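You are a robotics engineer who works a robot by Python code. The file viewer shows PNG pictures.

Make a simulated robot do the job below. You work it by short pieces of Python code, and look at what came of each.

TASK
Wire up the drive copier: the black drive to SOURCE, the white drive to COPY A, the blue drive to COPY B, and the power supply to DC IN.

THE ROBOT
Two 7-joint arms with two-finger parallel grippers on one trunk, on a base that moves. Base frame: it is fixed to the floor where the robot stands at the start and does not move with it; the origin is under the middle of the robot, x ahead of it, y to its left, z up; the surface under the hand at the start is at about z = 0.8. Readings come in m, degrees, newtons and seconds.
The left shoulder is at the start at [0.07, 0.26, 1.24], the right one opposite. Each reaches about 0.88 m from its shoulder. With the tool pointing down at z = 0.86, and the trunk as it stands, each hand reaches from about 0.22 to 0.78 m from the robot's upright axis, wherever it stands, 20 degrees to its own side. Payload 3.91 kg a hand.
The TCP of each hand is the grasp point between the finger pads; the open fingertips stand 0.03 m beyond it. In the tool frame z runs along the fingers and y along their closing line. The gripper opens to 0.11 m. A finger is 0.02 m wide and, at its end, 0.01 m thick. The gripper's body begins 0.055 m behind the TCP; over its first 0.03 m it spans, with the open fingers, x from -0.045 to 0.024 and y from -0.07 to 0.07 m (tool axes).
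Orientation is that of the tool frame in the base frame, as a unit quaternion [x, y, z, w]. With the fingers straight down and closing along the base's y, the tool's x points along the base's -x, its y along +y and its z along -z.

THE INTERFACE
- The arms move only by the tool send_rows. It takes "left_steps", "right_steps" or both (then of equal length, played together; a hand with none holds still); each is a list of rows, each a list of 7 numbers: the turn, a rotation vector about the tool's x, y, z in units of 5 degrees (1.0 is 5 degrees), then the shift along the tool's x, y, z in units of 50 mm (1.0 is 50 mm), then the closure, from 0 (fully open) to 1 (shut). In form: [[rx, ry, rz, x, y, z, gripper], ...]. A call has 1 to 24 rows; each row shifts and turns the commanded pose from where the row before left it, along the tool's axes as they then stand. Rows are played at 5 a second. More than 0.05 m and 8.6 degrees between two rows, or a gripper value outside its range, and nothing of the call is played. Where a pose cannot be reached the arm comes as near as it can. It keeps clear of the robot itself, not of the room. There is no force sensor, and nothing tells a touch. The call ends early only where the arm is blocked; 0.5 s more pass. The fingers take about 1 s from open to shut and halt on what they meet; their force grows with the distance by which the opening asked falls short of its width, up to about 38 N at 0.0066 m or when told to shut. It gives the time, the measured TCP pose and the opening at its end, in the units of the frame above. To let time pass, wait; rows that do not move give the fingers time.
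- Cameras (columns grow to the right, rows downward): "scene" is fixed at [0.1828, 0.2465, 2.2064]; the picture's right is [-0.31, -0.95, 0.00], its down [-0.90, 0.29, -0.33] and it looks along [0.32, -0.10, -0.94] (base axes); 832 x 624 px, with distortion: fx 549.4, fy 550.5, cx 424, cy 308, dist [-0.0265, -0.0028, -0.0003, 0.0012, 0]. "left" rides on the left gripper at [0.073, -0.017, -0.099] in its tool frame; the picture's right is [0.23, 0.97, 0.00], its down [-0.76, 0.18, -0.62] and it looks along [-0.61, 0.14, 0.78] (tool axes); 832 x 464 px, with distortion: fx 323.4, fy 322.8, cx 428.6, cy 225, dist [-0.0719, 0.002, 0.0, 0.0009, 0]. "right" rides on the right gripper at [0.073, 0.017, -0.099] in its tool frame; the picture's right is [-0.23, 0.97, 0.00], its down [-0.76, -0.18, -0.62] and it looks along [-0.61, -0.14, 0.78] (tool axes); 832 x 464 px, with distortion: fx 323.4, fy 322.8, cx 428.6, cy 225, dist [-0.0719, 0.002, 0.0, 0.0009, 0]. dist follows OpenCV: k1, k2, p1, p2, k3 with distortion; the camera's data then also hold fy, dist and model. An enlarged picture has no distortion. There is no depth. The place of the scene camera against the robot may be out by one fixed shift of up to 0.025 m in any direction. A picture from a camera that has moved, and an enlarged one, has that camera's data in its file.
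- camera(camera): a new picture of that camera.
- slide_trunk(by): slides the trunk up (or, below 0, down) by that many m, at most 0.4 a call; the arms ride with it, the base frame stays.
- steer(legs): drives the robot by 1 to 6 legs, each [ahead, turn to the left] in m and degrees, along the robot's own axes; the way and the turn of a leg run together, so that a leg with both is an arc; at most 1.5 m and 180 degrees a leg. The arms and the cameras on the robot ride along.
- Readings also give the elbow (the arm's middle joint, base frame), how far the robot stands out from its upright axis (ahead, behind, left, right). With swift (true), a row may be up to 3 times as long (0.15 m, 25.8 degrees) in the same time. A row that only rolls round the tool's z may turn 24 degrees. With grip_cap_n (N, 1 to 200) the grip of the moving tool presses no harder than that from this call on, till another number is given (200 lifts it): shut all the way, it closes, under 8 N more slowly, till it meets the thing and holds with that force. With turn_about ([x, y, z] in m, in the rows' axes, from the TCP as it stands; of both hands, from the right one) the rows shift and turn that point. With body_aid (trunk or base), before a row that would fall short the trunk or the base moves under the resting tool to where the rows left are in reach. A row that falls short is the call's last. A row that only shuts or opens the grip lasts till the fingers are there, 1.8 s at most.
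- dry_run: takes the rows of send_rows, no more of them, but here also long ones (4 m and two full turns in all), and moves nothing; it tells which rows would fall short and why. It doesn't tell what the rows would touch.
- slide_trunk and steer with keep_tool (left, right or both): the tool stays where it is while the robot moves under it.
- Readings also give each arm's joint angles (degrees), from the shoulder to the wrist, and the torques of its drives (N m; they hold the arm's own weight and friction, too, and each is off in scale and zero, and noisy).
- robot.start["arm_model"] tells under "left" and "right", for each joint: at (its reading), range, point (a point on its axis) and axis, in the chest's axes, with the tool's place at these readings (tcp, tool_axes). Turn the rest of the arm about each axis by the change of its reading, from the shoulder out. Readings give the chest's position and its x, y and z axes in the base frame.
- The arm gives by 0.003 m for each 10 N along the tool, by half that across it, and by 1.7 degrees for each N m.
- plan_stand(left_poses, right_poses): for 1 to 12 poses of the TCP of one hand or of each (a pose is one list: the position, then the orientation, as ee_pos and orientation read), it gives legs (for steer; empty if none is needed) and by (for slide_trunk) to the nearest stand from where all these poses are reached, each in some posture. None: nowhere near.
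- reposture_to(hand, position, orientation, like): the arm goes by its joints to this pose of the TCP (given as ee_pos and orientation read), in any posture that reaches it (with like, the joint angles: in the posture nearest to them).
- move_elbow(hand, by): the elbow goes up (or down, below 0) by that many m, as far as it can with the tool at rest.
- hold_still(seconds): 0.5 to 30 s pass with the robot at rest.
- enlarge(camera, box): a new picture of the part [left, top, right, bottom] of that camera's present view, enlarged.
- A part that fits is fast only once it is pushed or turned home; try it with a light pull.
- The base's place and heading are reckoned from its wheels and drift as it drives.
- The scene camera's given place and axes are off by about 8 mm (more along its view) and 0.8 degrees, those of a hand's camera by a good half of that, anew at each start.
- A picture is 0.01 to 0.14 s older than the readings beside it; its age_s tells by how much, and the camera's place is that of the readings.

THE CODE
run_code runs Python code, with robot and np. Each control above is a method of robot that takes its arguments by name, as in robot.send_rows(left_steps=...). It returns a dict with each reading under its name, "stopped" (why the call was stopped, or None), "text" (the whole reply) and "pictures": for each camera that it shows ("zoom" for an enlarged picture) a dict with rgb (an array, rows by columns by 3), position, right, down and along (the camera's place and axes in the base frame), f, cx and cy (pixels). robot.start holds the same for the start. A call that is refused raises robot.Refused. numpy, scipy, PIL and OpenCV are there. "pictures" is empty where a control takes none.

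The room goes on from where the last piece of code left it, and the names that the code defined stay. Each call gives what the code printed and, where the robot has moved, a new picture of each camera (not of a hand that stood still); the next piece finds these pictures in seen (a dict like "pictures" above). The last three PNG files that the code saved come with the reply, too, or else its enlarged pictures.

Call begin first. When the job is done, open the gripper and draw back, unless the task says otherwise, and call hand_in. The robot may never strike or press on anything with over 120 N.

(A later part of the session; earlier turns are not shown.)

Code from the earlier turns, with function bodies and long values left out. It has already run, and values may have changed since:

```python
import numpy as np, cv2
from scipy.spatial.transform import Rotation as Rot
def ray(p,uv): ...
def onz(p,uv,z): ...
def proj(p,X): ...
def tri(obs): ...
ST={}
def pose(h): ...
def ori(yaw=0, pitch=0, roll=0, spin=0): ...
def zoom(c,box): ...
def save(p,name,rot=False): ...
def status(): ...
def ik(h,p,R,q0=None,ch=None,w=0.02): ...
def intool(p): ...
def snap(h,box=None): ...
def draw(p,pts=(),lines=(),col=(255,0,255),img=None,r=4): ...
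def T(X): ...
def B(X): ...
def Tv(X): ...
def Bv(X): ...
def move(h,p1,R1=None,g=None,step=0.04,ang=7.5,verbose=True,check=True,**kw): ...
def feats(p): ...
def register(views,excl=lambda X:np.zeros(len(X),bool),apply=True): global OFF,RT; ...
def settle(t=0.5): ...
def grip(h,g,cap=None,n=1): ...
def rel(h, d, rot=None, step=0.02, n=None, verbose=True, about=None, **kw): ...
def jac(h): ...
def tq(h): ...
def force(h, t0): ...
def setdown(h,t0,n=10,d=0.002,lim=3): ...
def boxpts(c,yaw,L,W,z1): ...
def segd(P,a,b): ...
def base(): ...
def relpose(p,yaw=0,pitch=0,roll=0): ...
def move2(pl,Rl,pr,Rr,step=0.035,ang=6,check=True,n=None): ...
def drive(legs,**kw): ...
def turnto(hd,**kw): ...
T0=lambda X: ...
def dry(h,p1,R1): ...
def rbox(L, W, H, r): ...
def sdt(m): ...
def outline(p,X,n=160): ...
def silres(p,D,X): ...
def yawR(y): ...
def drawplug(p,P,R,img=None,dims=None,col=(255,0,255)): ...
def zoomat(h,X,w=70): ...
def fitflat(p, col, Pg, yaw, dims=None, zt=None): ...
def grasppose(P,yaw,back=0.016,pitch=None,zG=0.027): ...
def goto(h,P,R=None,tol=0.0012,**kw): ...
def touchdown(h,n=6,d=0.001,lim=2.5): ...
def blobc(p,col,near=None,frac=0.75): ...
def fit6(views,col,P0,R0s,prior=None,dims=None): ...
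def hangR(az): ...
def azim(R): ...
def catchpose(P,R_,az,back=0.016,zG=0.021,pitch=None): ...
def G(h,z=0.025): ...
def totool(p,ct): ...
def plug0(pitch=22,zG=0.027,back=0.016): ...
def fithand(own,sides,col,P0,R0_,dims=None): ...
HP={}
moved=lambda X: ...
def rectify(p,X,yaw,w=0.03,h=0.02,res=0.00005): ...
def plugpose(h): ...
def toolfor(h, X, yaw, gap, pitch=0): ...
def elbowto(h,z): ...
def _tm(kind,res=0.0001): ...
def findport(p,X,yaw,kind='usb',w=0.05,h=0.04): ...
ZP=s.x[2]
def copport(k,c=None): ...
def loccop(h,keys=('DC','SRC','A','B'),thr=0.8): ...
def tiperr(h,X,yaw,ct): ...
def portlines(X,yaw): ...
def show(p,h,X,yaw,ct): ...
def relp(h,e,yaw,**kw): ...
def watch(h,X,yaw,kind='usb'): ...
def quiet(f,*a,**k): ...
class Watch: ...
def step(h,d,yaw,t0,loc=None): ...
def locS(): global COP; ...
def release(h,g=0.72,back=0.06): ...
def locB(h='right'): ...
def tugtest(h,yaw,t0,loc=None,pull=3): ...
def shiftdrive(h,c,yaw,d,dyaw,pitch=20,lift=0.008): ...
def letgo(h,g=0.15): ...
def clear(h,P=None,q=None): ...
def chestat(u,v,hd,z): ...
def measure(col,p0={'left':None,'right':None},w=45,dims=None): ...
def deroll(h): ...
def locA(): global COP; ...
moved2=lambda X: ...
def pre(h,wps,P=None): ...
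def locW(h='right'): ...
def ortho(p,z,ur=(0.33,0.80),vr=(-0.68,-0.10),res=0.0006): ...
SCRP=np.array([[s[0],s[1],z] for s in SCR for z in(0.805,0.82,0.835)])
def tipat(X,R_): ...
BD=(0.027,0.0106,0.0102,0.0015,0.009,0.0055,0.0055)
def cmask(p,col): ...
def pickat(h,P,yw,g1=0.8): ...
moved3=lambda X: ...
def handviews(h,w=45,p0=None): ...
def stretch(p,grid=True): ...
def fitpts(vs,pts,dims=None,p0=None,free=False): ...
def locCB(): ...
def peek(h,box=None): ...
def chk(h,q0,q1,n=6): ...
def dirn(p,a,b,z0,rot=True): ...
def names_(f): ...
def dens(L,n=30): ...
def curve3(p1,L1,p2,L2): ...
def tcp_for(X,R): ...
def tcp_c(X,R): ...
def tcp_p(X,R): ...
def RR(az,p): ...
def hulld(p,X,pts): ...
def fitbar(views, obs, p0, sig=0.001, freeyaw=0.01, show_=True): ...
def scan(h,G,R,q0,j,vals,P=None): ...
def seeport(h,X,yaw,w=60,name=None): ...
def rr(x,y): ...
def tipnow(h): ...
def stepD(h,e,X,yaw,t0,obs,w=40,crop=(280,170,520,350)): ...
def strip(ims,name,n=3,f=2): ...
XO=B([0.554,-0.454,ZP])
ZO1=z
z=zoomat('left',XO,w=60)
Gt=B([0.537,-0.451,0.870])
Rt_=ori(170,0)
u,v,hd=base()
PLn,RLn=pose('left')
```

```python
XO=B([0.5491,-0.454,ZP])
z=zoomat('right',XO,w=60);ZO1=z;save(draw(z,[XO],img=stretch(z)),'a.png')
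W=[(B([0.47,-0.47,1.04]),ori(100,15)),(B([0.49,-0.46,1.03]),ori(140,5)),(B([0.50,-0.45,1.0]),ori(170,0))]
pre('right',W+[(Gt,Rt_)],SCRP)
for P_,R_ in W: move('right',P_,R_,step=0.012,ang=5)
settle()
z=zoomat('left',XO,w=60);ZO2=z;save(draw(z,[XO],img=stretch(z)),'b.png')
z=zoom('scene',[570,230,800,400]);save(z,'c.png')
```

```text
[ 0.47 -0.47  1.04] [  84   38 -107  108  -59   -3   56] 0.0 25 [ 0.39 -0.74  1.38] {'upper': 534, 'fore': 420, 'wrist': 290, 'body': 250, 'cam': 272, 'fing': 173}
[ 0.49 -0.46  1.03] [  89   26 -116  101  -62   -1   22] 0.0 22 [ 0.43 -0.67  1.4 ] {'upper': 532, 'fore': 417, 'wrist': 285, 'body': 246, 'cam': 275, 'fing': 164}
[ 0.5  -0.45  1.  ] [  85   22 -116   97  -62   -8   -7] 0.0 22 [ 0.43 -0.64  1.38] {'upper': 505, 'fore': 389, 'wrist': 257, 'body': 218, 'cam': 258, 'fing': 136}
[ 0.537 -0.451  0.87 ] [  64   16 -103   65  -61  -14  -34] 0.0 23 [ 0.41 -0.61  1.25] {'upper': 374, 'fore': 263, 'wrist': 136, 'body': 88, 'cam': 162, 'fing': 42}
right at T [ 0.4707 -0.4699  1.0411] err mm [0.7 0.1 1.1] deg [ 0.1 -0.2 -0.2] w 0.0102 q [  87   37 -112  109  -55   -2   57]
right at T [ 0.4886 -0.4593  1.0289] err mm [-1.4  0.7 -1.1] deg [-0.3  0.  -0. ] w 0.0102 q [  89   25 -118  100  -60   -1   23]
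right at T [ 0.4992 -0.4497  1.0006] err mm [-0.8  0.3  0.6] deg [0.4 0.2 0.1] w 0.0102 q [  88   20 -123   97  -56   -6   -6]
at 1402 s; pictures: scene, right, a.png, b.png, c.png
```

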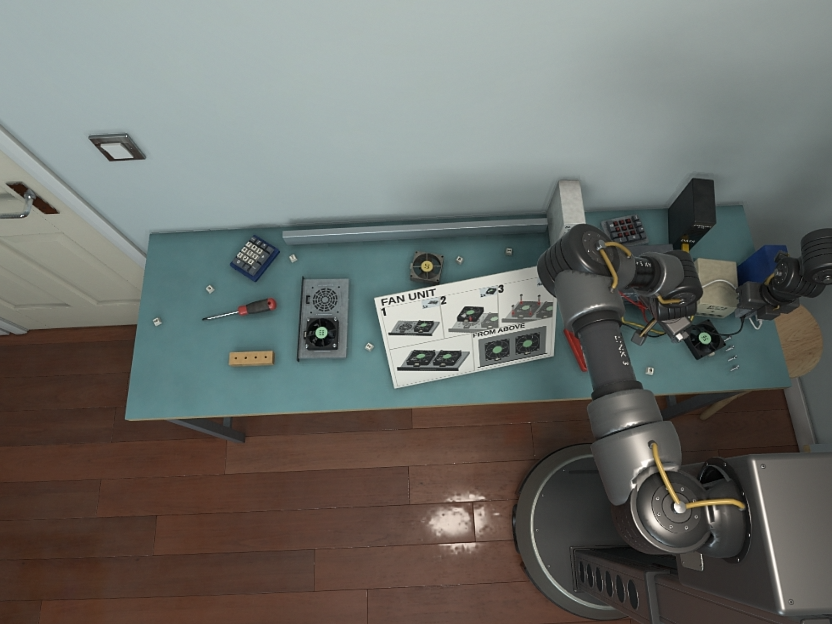

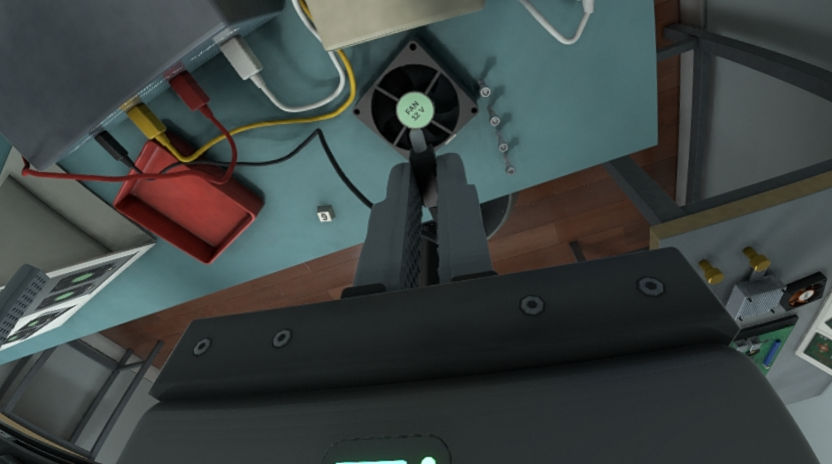

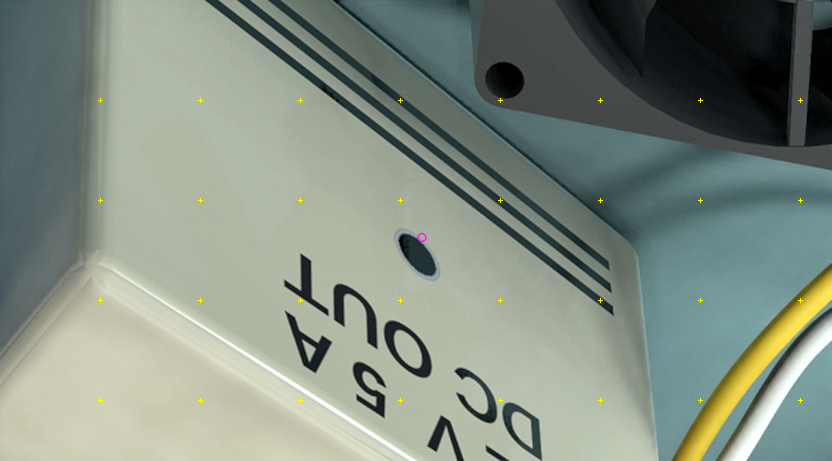

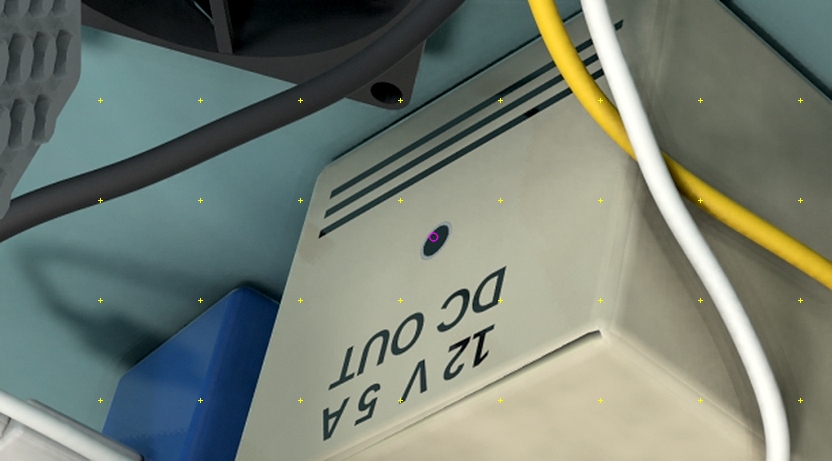

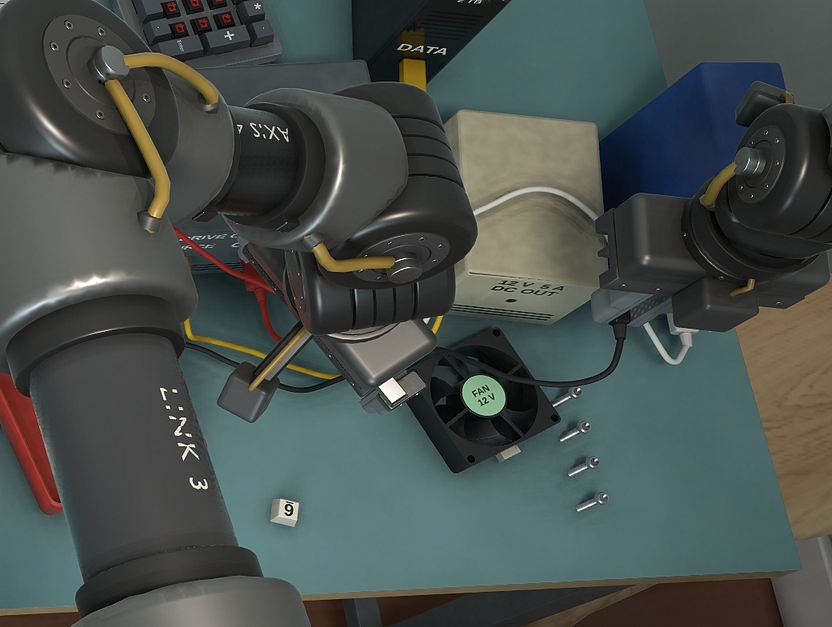

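```python
X,e=tri([(ZO1,(417,254)),(ZO2,(435,240))]);print(T(X),e,T(onz(ZO1,(417,254),ZP)),T(onz(ZO2,(435,240),ZP)))
print(dirn(ZO1,(211,0),(612,311),0.822,rot=False),dirn(ZO2,(320,234),(600,74),0.822,rot=False))
XO=X
move('right',B([0.505,-0.447,0.95]),ori(170,0),step=0.01)
move('right',B([0.503,-0.446,0.915]),ori(170,0),step=0.01);settle()
print(clear('right',SCRP))
z=zoom('scene',[620,250,780,390]);save(z,'c.png')
pR0=(np.array([0.017,0,0.025]),np.array([[1,0,0],[0,-1,0],[0,0,-1.]]))
ownR=snap('right',[370,118,500,190]);save(drawplug(intool(ownR),*pR0,img=stretch(ownR),dims=BD),'a.png')
ct=ownR['ctool'];z=zoomat('left',ct[0]+ct[1]@np.array([0.005,0,0.025]),w=45);sideR=totool(z,ct)
save(drawplug(sideR,*pR0,img=stretch(z),dims=BD),'b.png')
```

```text
[ 0.5501 -0.4538  0.8465] [0.0007768482147556636, 0.0007768482147557091] [ 0.5519 -0.4532  0.8454] [ 0.5498 -0.4546  0.8454]
-189.86593865217665 -189.91067226109146
right at T [ 0.505  -0.4477  0.9493] err mm [-0.  -0.7 -0.7] deg [-0.4 -0.2 -0. ] w 0.0102 q [  82   17 -124   89  -53   -7  -10]
right at T [ 0.5039 -0.4452  0.9147] err mm [ 0.9  0.8 -0.3] deg [ 0.3 -0.1 -0. ] w 0.0102 q [  78   16 -125   84  -50   -8  -13]
{'upper': 452, 'fore': 305, 'wrist': 175, 'body': 132, 'cam': 182, 'fing': 55}
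at 1406 s; pictures: scene, right, c.png, a.png, b.png
```

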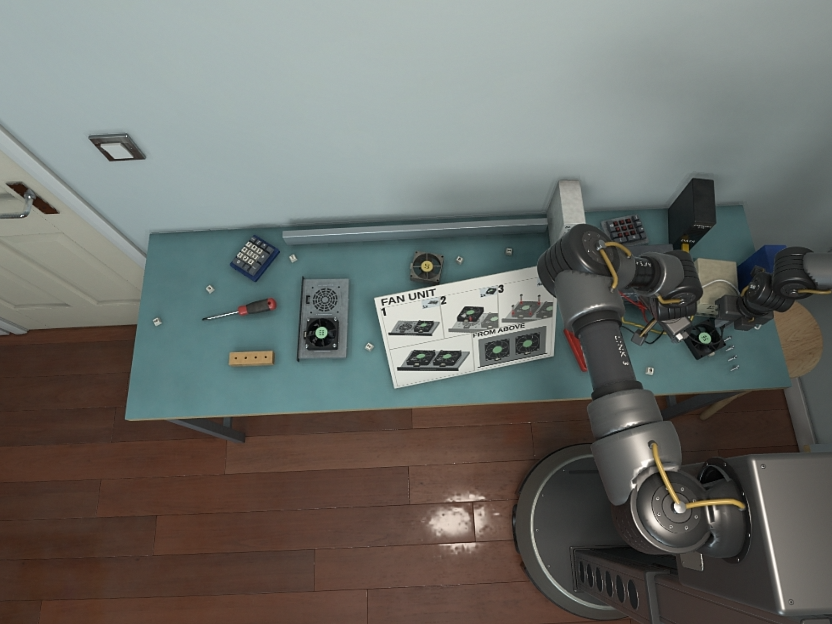

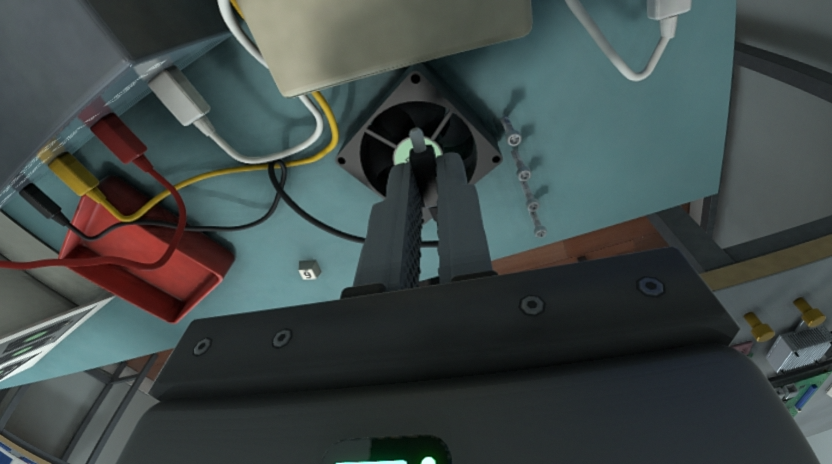

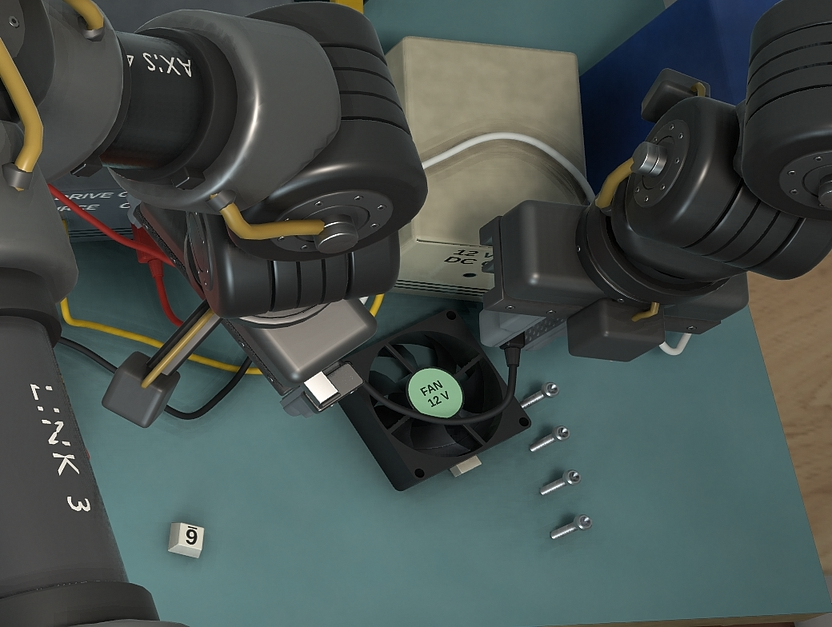

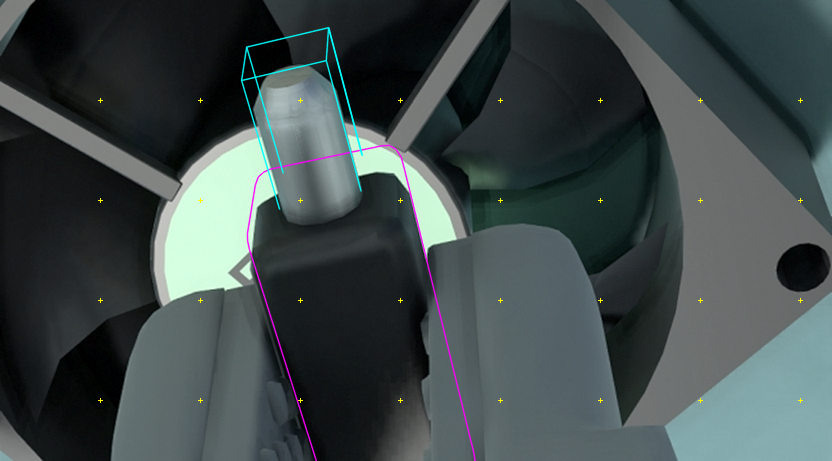

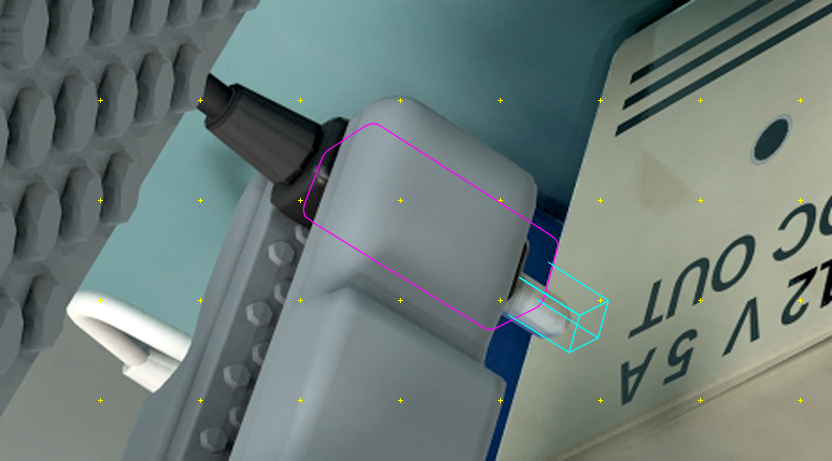

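```python
obs=[dict(out=[(257,207),(272,199),(364,175),(390,173),(408,193),(426,250),(250,262),(268,330),(285,385)],ax=[(0.009,(286,77))]),
     dict(out=[(272,195),(290,213),(338,118)],ax=[(0.009,(565,327)),(-0.0385,(220,104))])]
HP['right']=fitbar([intool(ownR),sideR],obs,pR0)
```

```text
front [16.05  0.04 22.58] axis [ 0.9997 -0.0028 -0.0237] rot [-0.63 -1.36  0.15] offs [1.49 1.8 ] res 1.0
at 1406 s; pictures: a.png, b.png
```

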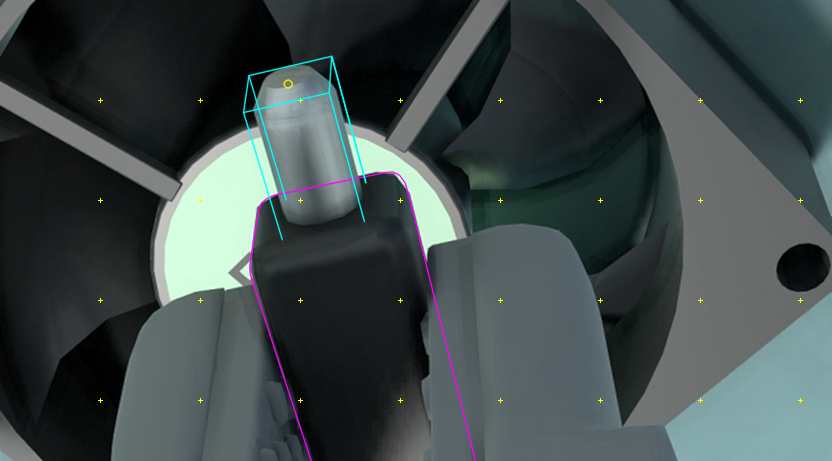

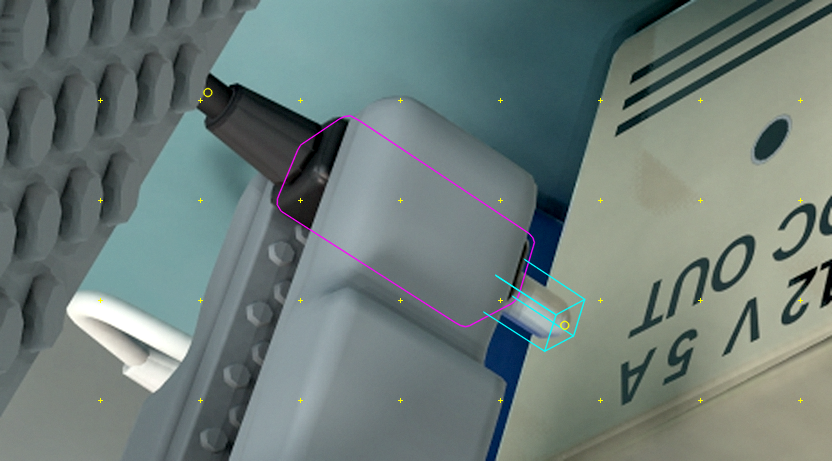

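```python
XO=B([0.551,-0.4538,0.8458]);YO=-9.9
def onface(p,uv,X,yaw):
    o,v=ray(p,uv);Ry=yawR(yaw);n=Ry[:,0];t=((X-o)@n)/(v@n);return Ry.T@(o+t*v-X)*1000
for p,pts in [(ZO1,[(417,254),(612,311),(90,270),(636,245)]),(ZO2,[(435,240),(320,234),(622,22),(603,335),(322,168)])]:
    print([onface(p,uv,XO,YO)[1:].round(1) for uv in pts])
G1,R1=toolfor('right',XO,YO,0.014);print(T(G1),Tv(R1[:,2]))
move('right',G1+[0,0,0.02],R1,step=0.008)
goto('right',G1,R1,step=0.006);print(clear('right',SCRP))
tipB,ax,p=tipnow('right');print('port-tip',(yawR(YO).T@(XO-tipB)*1000).round(2))
z=zoomat('left',XO+Bv([-0.012,0,0]),w=45);ZL=z;save(draw(z,[tipB,XO],img=stretch(z)),'a.png');print(proj(z,tipB),proj(z,XO))
PRo=snap('right',[230,40,630,262]);save(stretch(PRo),'b.png')
z=zoom('scene',[620,250,780,390]);save(z,'c.png')
```

```text
[array([0.1, 0.8]), array([ 39.5, -19. ]), array([-49. ,  43.7]), array([ 46.8, -39.7])]
[array([-2.5, -1.9]), array([-41.6, -21.7]), array([ 38.1, -32.4]), array([48.6, 41. ]), array([-47.9, -41.8])]
[ 0.513  -0.4473  0.8688] [-0.0214  0.015  -0.9997]
right at T [ 0.5118 -0.4474  0.8872] err mm [-1.2 -0.1 -1.6] deg [ 0.  -0.1  0. ] w 0.0102 q [  74   16 -122   77  -51   -6  -18]
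right at T [ 0.5134 -0.4473  0.8682] err mm [ 0.4  0.1 -0.6] w 0.0102 q [  72   15 -123   73  -49   -6  -20]
{'upper': 408, 'fore': 259, 'wrist': 130, 'body': 86, 'cam': 145, 'fing': 25}
port-tip [13.36 -0.15  1.42]
[447.7802 218.3037] [523.0043 283.0163]
at 1410 s; pictures: scene, right, a.png, b.png, c.png
```

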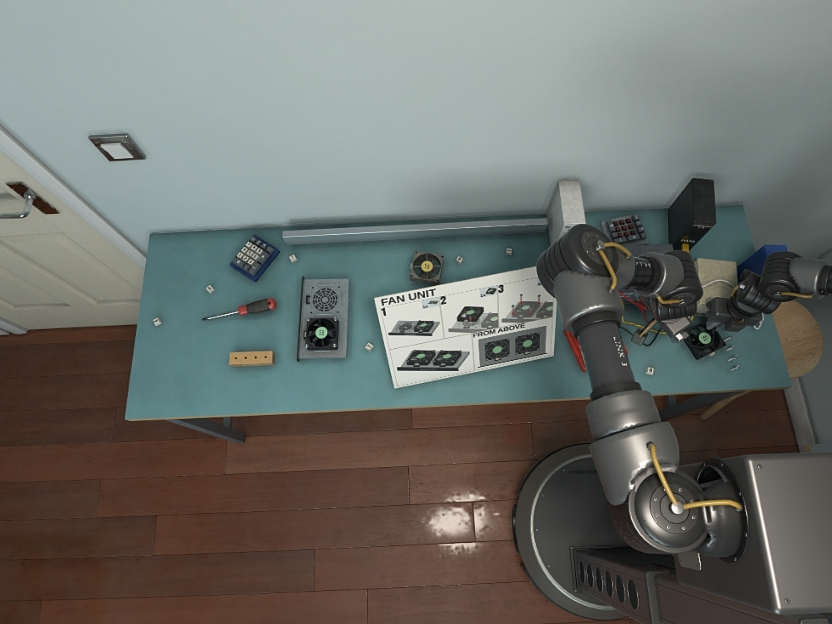

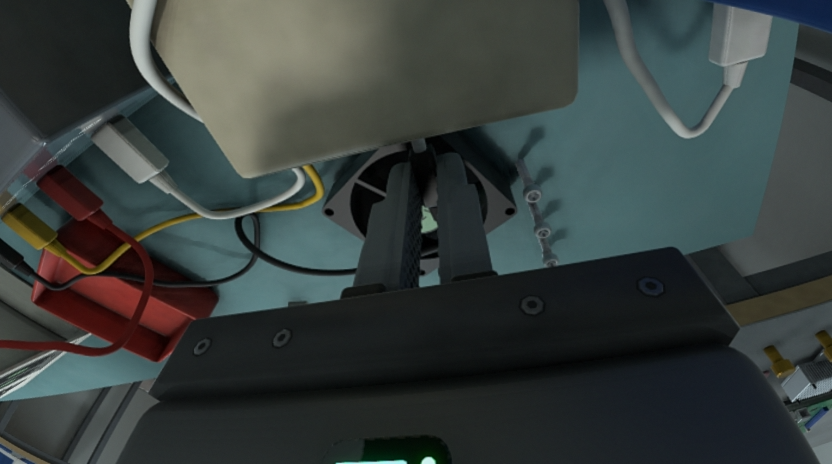

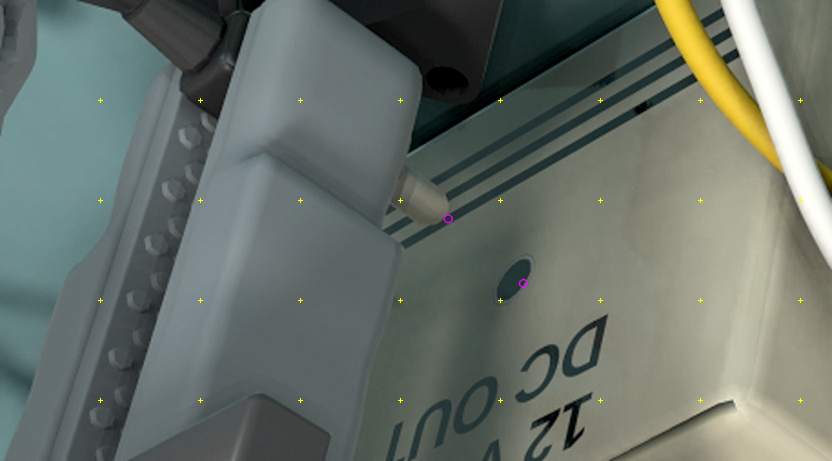

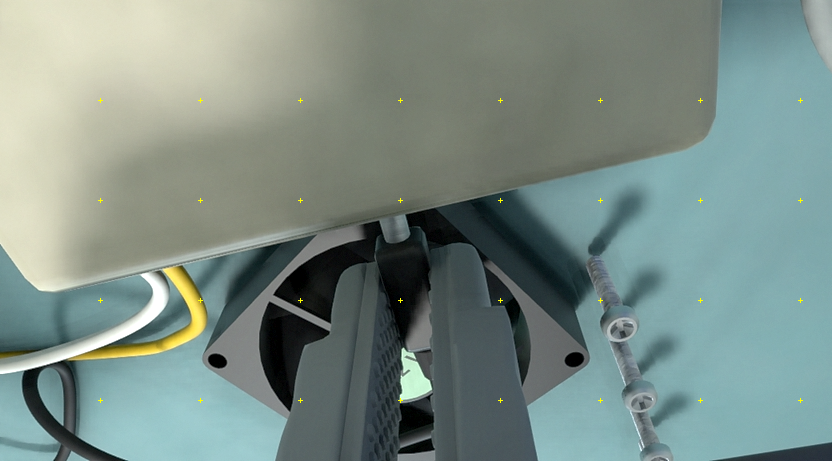

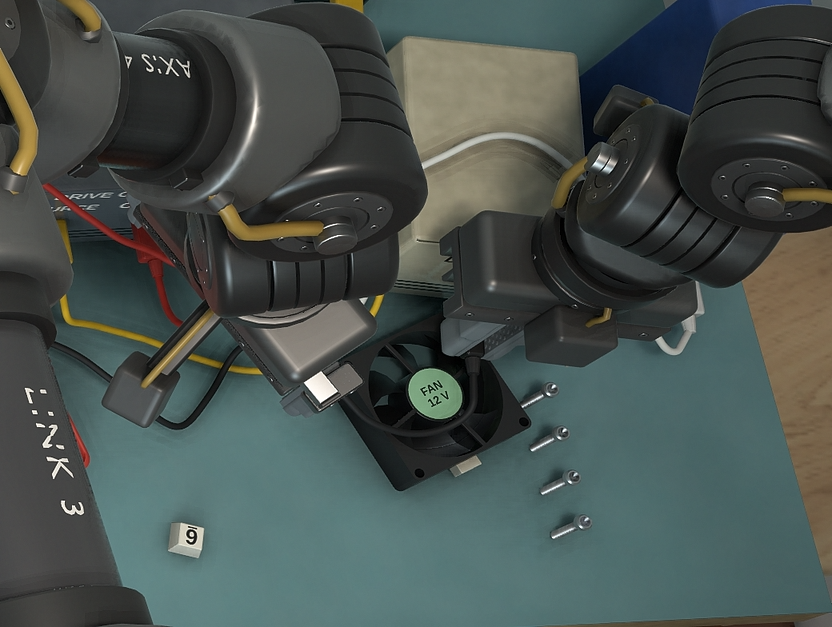

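```python
Ry=yawR(YO);ct=PRo['ctool'];tipB=ct[0]+ct[1]@(HP['right'][0]+HP['right'][1][:,0]*0.009)
for zt in (0.884,0.886,0.888):
    L=[Ry.T@(onz(PRo,uv,zt)-tipB)*1000 for uv in [(0,248),(24,281),(722,0),(716,115),(100,279),(650,160)]]
    print(zt,np.round(L,1)[:,:2].tolist(),'centre',round((L[0][1]+L[1][1]+L[2][1]+L[3][1])/4,2),'width',round((L[0][1]+L[1][1]-L[2][1]-L[3][1])/2,1))
print((Ry.T@(XO-tipB)*1000).round(2))
```

```text
0.884 [[22.2, 50.1], [16.5, 50.1], [30.0, -49.0], [17.3, -49.1], [14.2, 38.7], [13.5, -41.1]] centre 0.51 width 99.1
0.886 [[22.8, 48.4], [17.4, 48.4], [30.5, -48.3], [18.1, -48.4], [15.1, 37.3], [14.3, -40.6]] centre 0.02 width 96.7
0.888 [[23.5, 46.7], [18.2, 46.7], [31.0, -47.6], [18.9, -47.6], [15.9, 35.9], [15.2, -40.1]] centre -0.47 width 94.3
[13.36 -0.15  1.42]
at 1410 s; pictures: none, as the robot has not moved
```

```python
def lookO():
    z=zoomat('left',XO+Bv([-0.012,0,0]),w=45);return z
ims=[]
crop=(380,170,620,350)
def stepO(e,t0=None):
    d,F=stepD('right',e,XO,YO,t0,None);z=lookO();ims.append(stretch(z,False)[crop[1]:crop[3],crop[0]:crop[2]]);return d,F
d,F=stepO([0.007,0.0003,0.0016])
d,F=stepO([0.0035,0.4*(d[1]+0.4)/1000,0.4*(d[2]+0.2)/1000])
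strip(ims,'a.png',n=2,f=3)
PRo=snap('right',[230,40,630,262]);save(stretch(PRo),'b.png')
```

```text
port-tip [ 5.59 -0.95 -1.61] F [0. 0. 0.]
port-tip [ 3.67  1.28 -0.91] F [0. 0. 0.]
at 1413 s; pictures: scene, right, a.png, b.png
```

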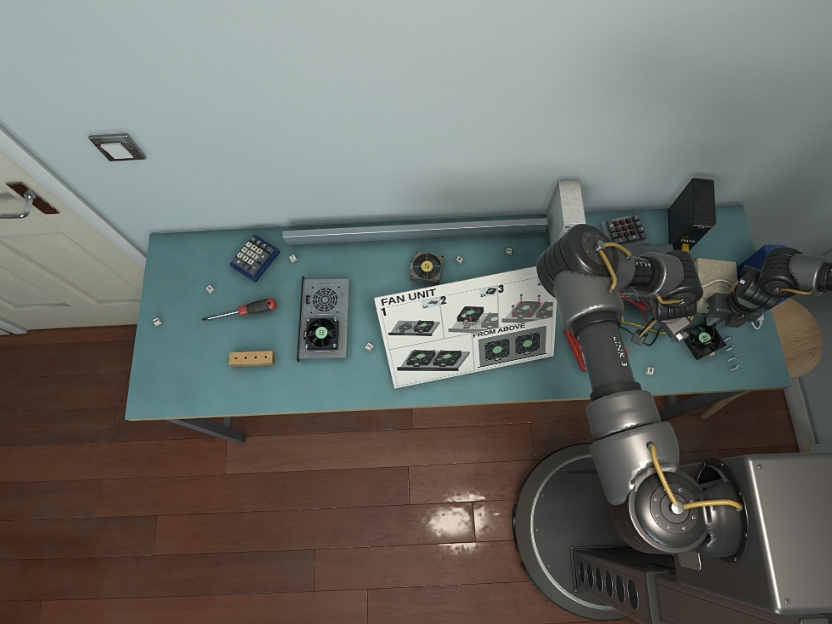

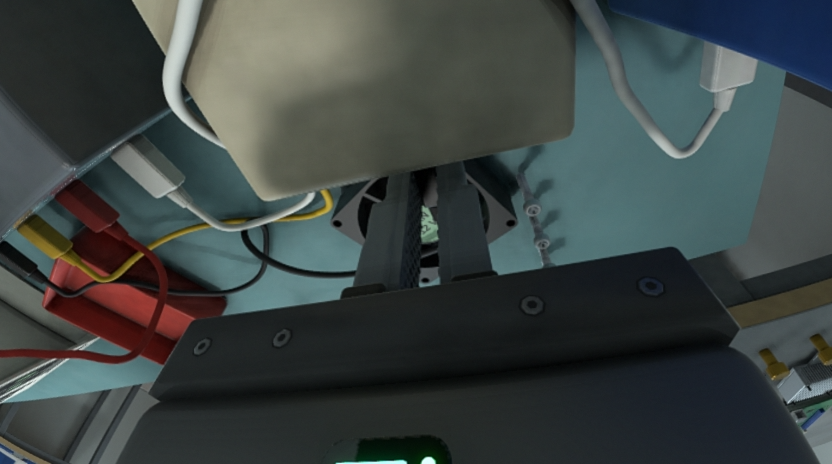

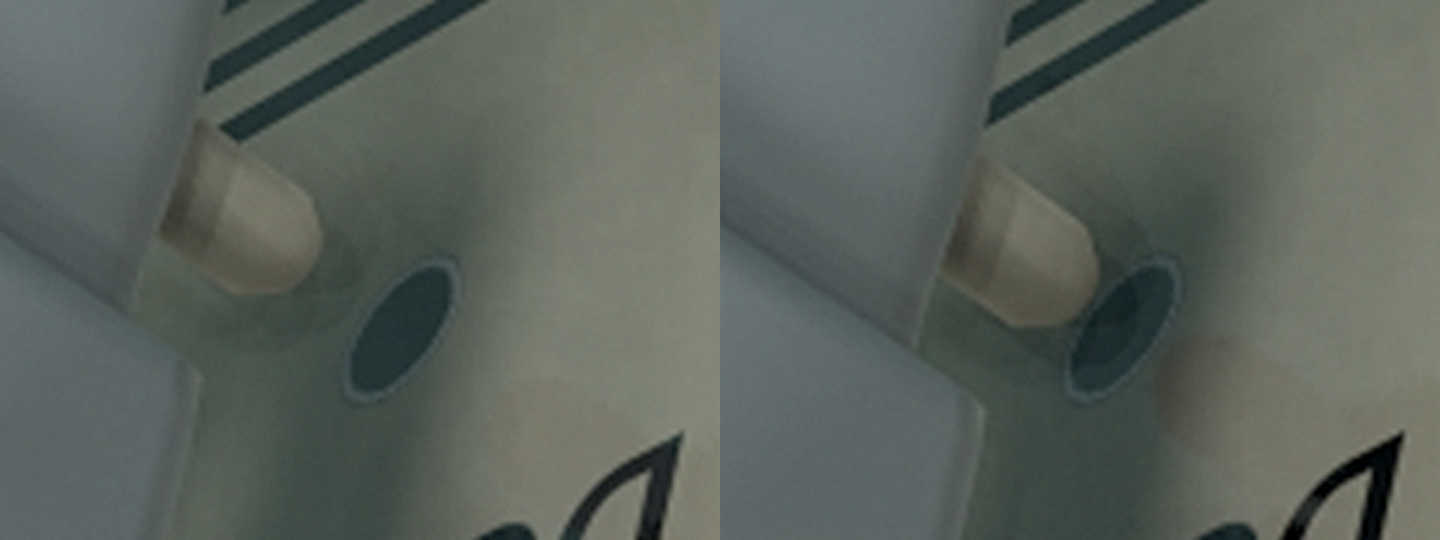

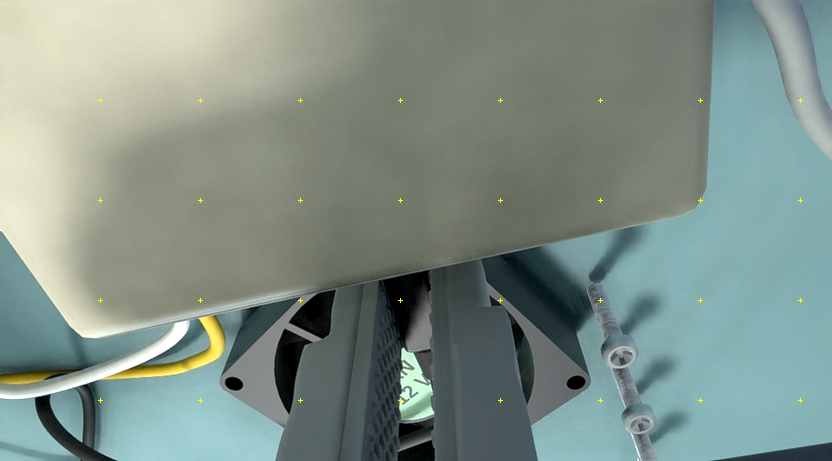

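```python
ct=PRo['ctool'];tipB=ct[0]+ct[1]@(HP['right'][0]+HP['right'][1][:,0]*0.009)
for zt in (0.884,0.886,0.888):
    L=[Ry.T@(onz(PRo,uv,zt)-tipB)*1000 for uv in [(0,230),(72,328),(714,0),(706,185)]]
    print(zt,'centre',round((L[0][1]+L[1][1]+L[2][1]+L[3][1])/4,2),'width',round((L[0][1]+L[1][1]-L[2][1]-L[3][1])/2,1))
print((Ry.T@(XO-tipB)*1000).round(2))
```

```text
0.884 centre 0.47 width 99.0
0.886 centre -0.01 width 96.7
0.888 centre -0.49 width 94.3
[ 3.67  1.28 -0.91]
at 1413 s; pictures: none, as the robot has not moved
```

```python
ims=[]
d,F=stepO([0.002,0.0005,0.0005])
t0=tq('right')
for i in range(5):
    d,F=stepO([0.0015,0,0],t0)
    if np.linalg.norm(F)>7: break
strip(ims,'a.png',n=3,f=2)
```

```text
port-tip [ 0.79 -0.27 -1.31] F [0. 0. 0.]
port-tip [-0.38 -0.37 -0.32] F [ 1.9  1.2 -0.8]
port-tip [-2.   -0.26 -1.5 ] F [ 3.2  3.  -2.2]
port-tip [-2.86 -0.31 -1.03] F [ 4.4  3.1 -1.9]
port-tip [-3.42  0.15 -2.2 ] F [ 6.3  1.6 -2.5]
port-tip [-4.63  1.67 -1.97] F [ 8.   1.1 -2.8]
at 1419 s; pictures: scene, right, a.png
```

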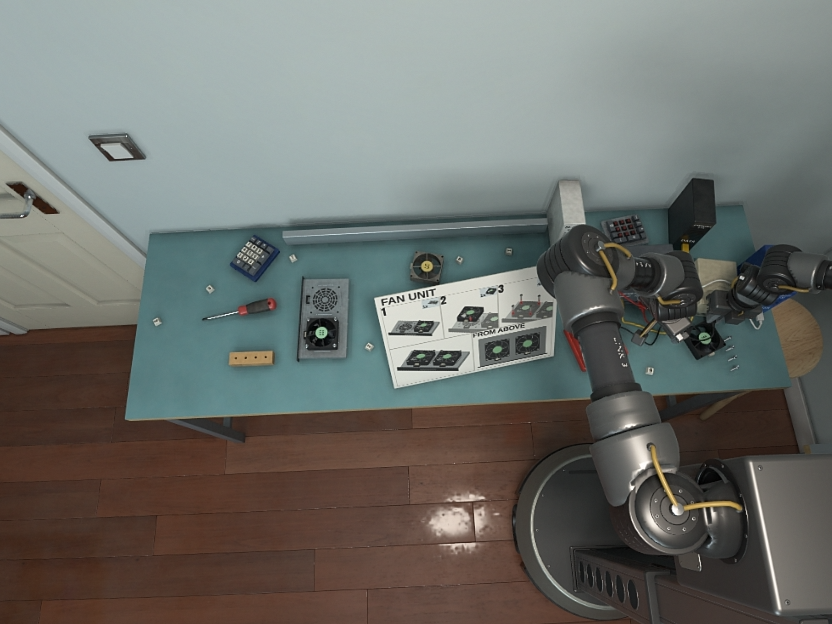

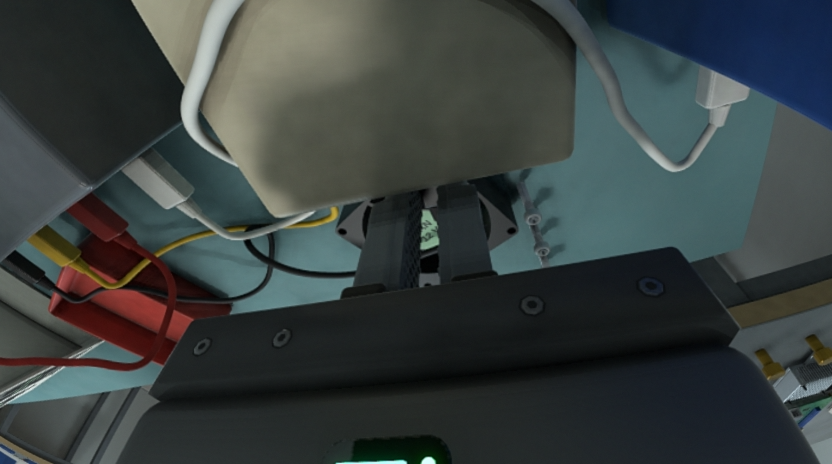

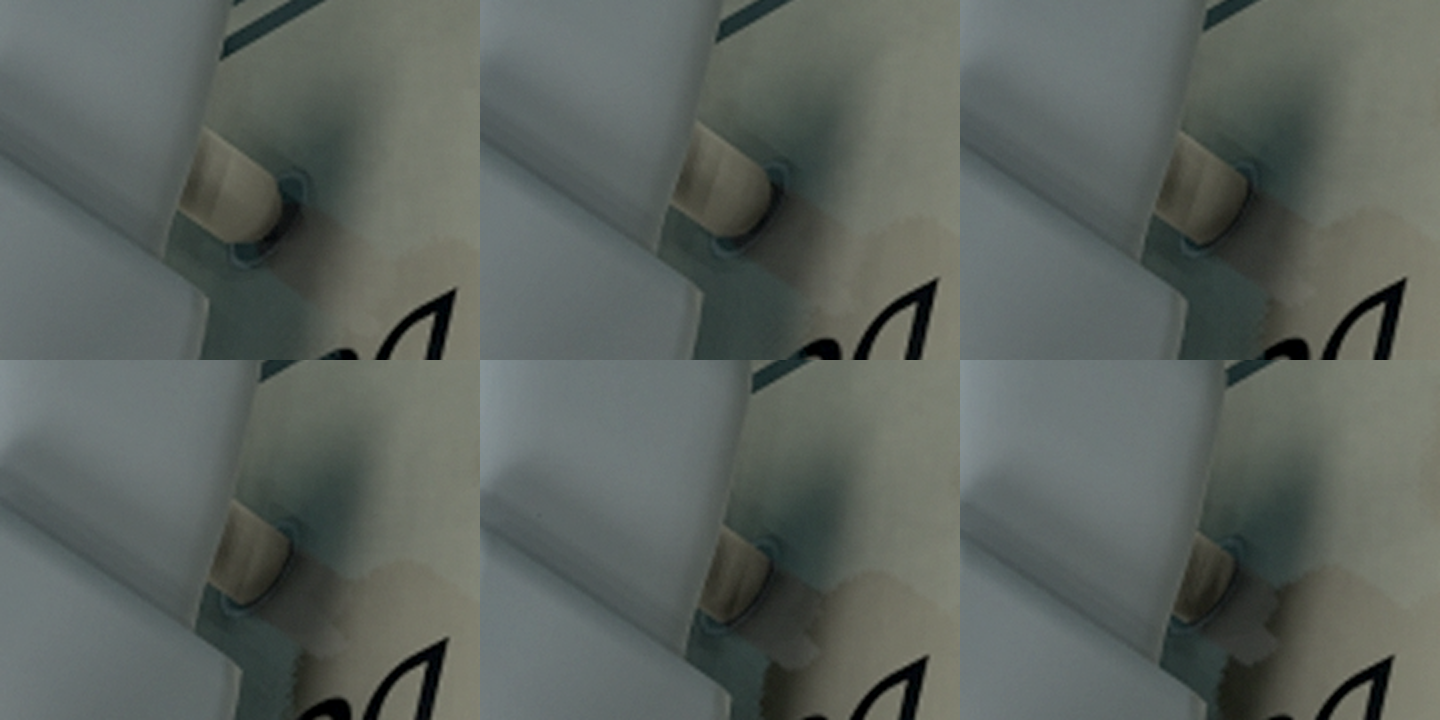

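```python
ims=[];fr=Rot.from_euler('z',YO,degrees=True).apply([1,0,0])
for i in range(7):
    d,F=stepO([0.0015,0,0],t0)
    if F@fr>13.5: break
strip(ims,'a.png',n=3,f=2)
```

```text
port-tip [-3.46 -0.85 -1.29] F [ 9.9  1.6 -2.9]
port-tip [-6.2  -0.36 -1.4 ] F [11.8  1.1 -3.3]
port-tip [-8.56  0.86 -1.19] F [ 9.7  1.7 -3.2]
port-tip [-9.23 -0.04 -1.41] F [ 8.6  0.6 -1.5]
port-tip [-9.57  0.02 -1.39] F [11.2  0.9 -2.9]
port-tip [-9.45 -0.06 -1.75] F [14.9  0.4 -3.8]
at 1425 s; pictures: scene, right, a.png
```

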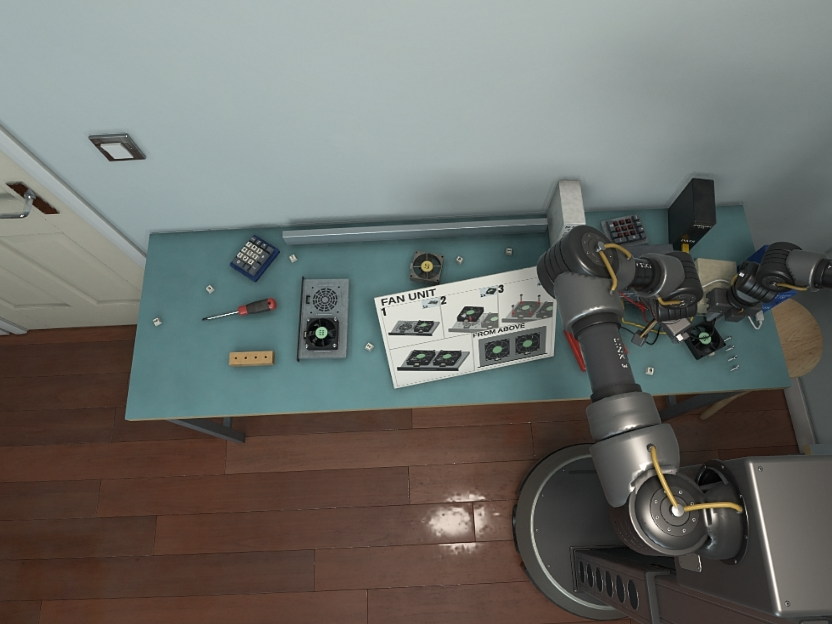

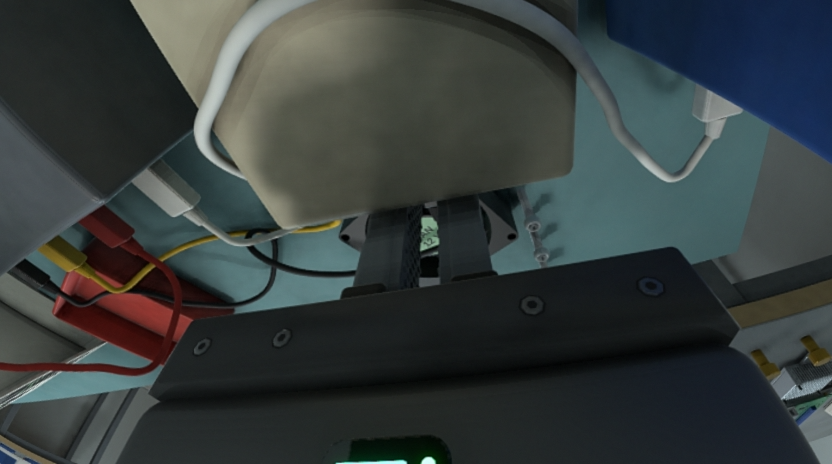

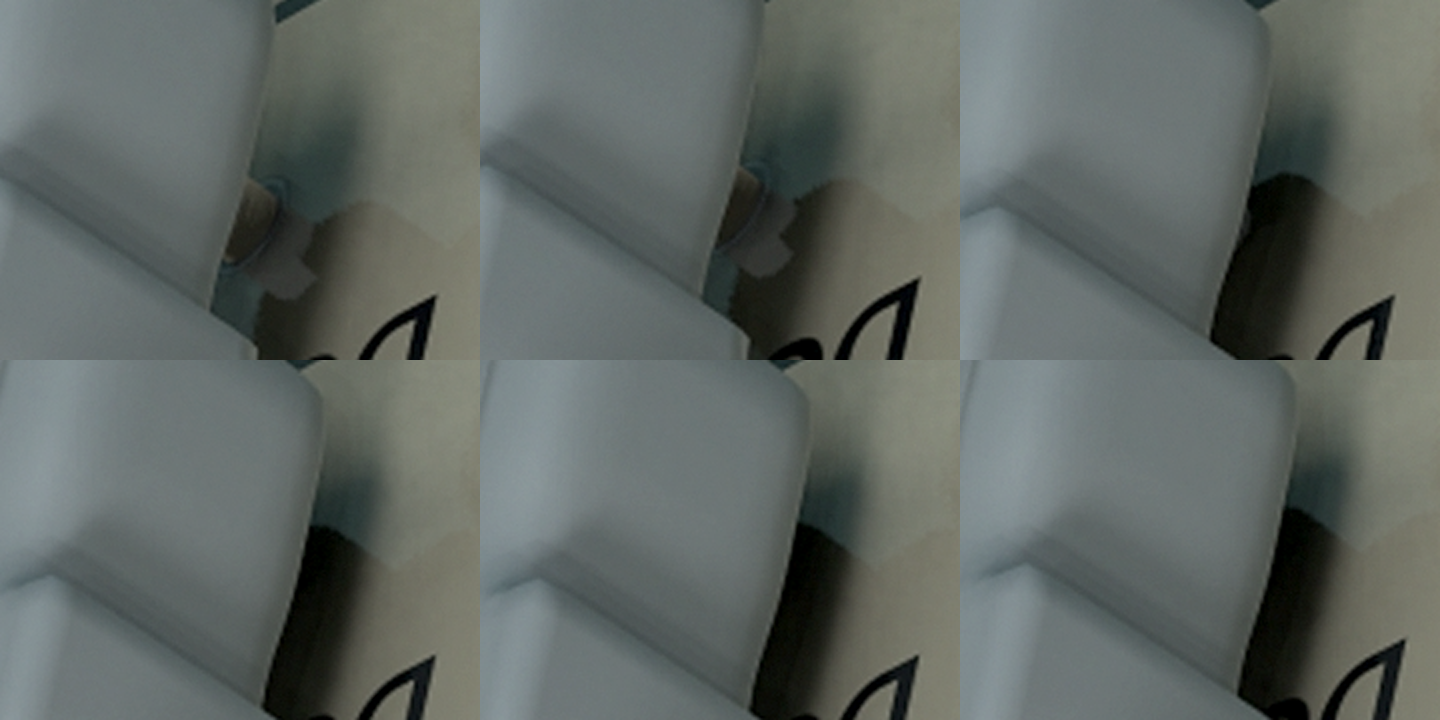

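```python
ims=[]
d,F=stepO([-0.003,0,0.0004],t0)
for i in range(8):
    d,F=stepO([-0.0011,0,0],t0)
    if F@fr<-3.2: break
strip(ims,'a.png',n=3,f=2)
```

```text
port-tip [-9.37  0.55 -1.28] F [ 9.2  0.5 -1. ]
port-tip [-9.41  0.58 -1.26] F [6.2 0.  2. ]
port-tip [-8.93  0.66 -0.96] F [4.9 0.7 0.9]
port-tip [-9.43 -0.9  -0.21] F [2.8 2.3 1.6]
port-tip [-9.36 -0.91 -0.21] F [0.8 2.7 2.2]
port-tip [-7.99 -0.8  -2.1 ] F [-1.3  3.1  2.5]
port-tip [-10.24  -0.11  -0.6 ] F [-5.   2.8  3.5]
at 1431 s; pictures: scene, a.png
```

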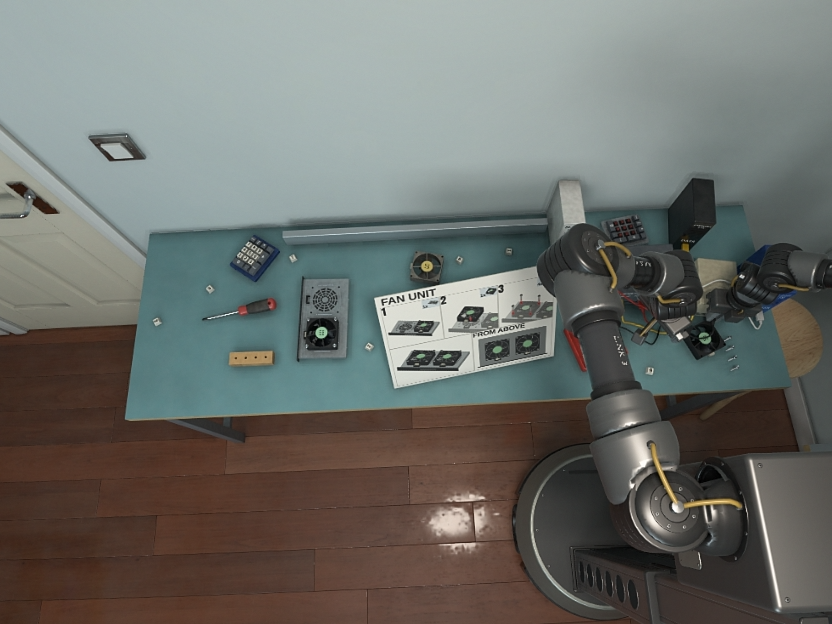

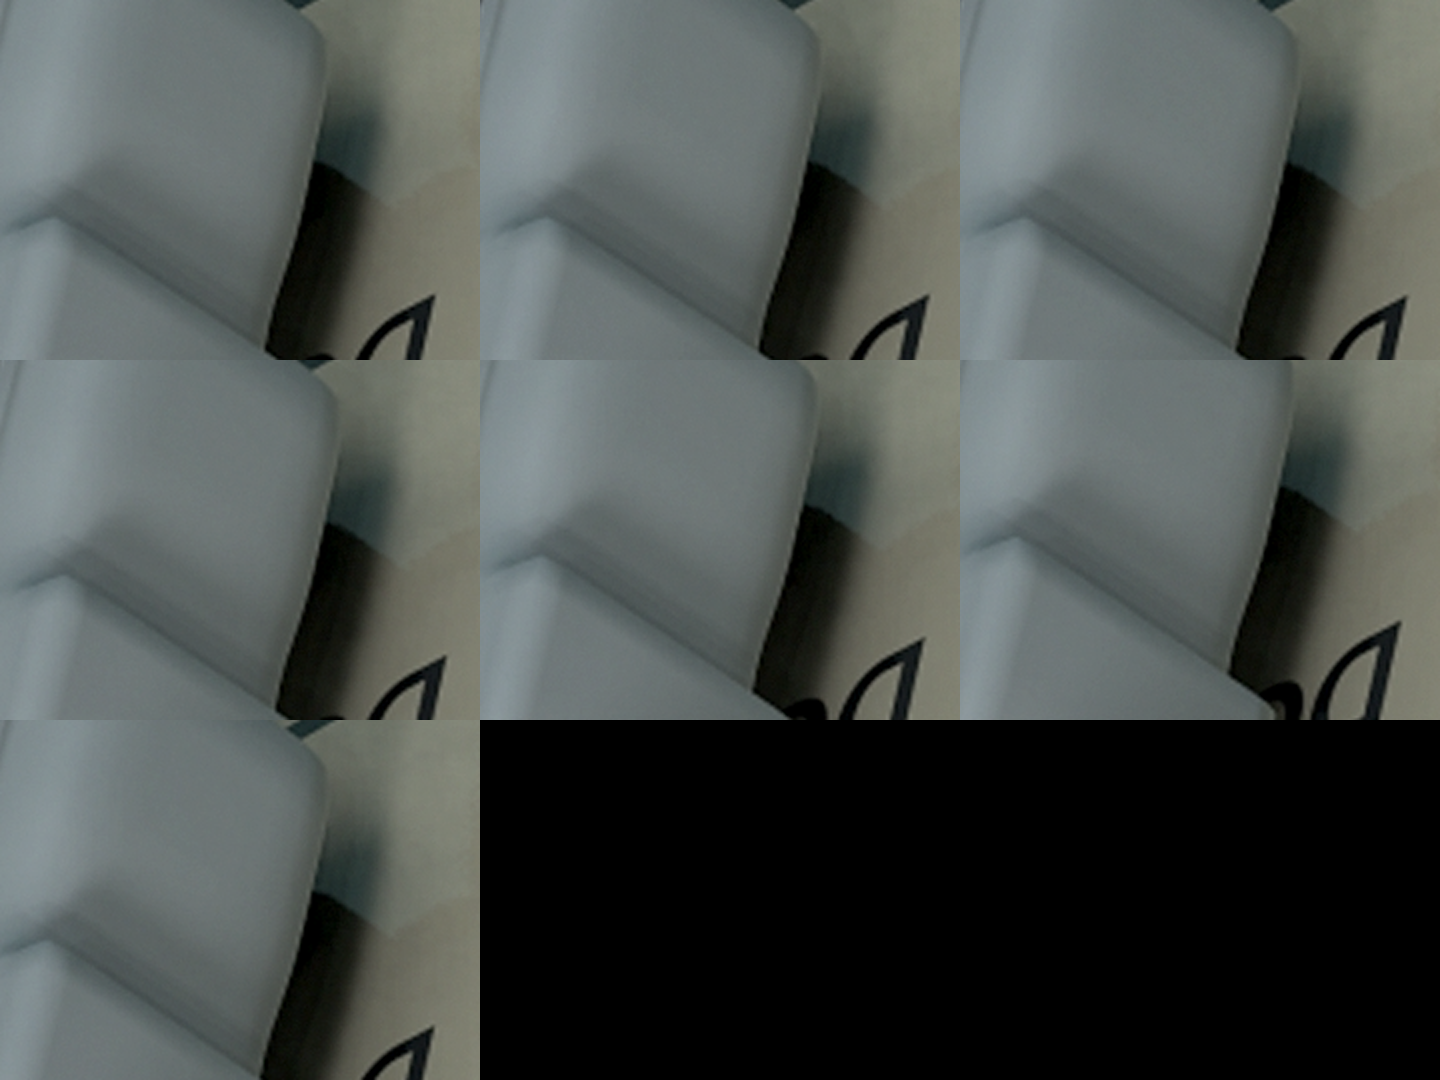

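```python
d,F=stepO([0.003,-0.0005,-0.0003],t0)
grip('right',0.8);settle()
rel('right',[-0.003,0.0005,0.035],step=0.008)
rel('right',[-0.01,0,0.09],step=0.02);settle()
z=zoomat('left',XO+Bv([-0.015,0,0]),w=45);save(stretch(z,False),'a.png',rot=True)
z=zoom('scene',[620,250,780,390]);save(z,'b.png')
```

```text
port-tip [-9.14 -0.75 -2.18] F [1.1 1.3 0.1]
right width 0.0218 None
right at T [ 0.5334 -0.4501  0.9054] moved mm [-1.9  1.4 35. ] w 0.0218
right at T [ 0.5222 -0.4505  0.9963] moved mm [-11.2  -0.4  90.9] w 0.0218
at 1437 s; pictures: scene, right, a.png, b.png
```

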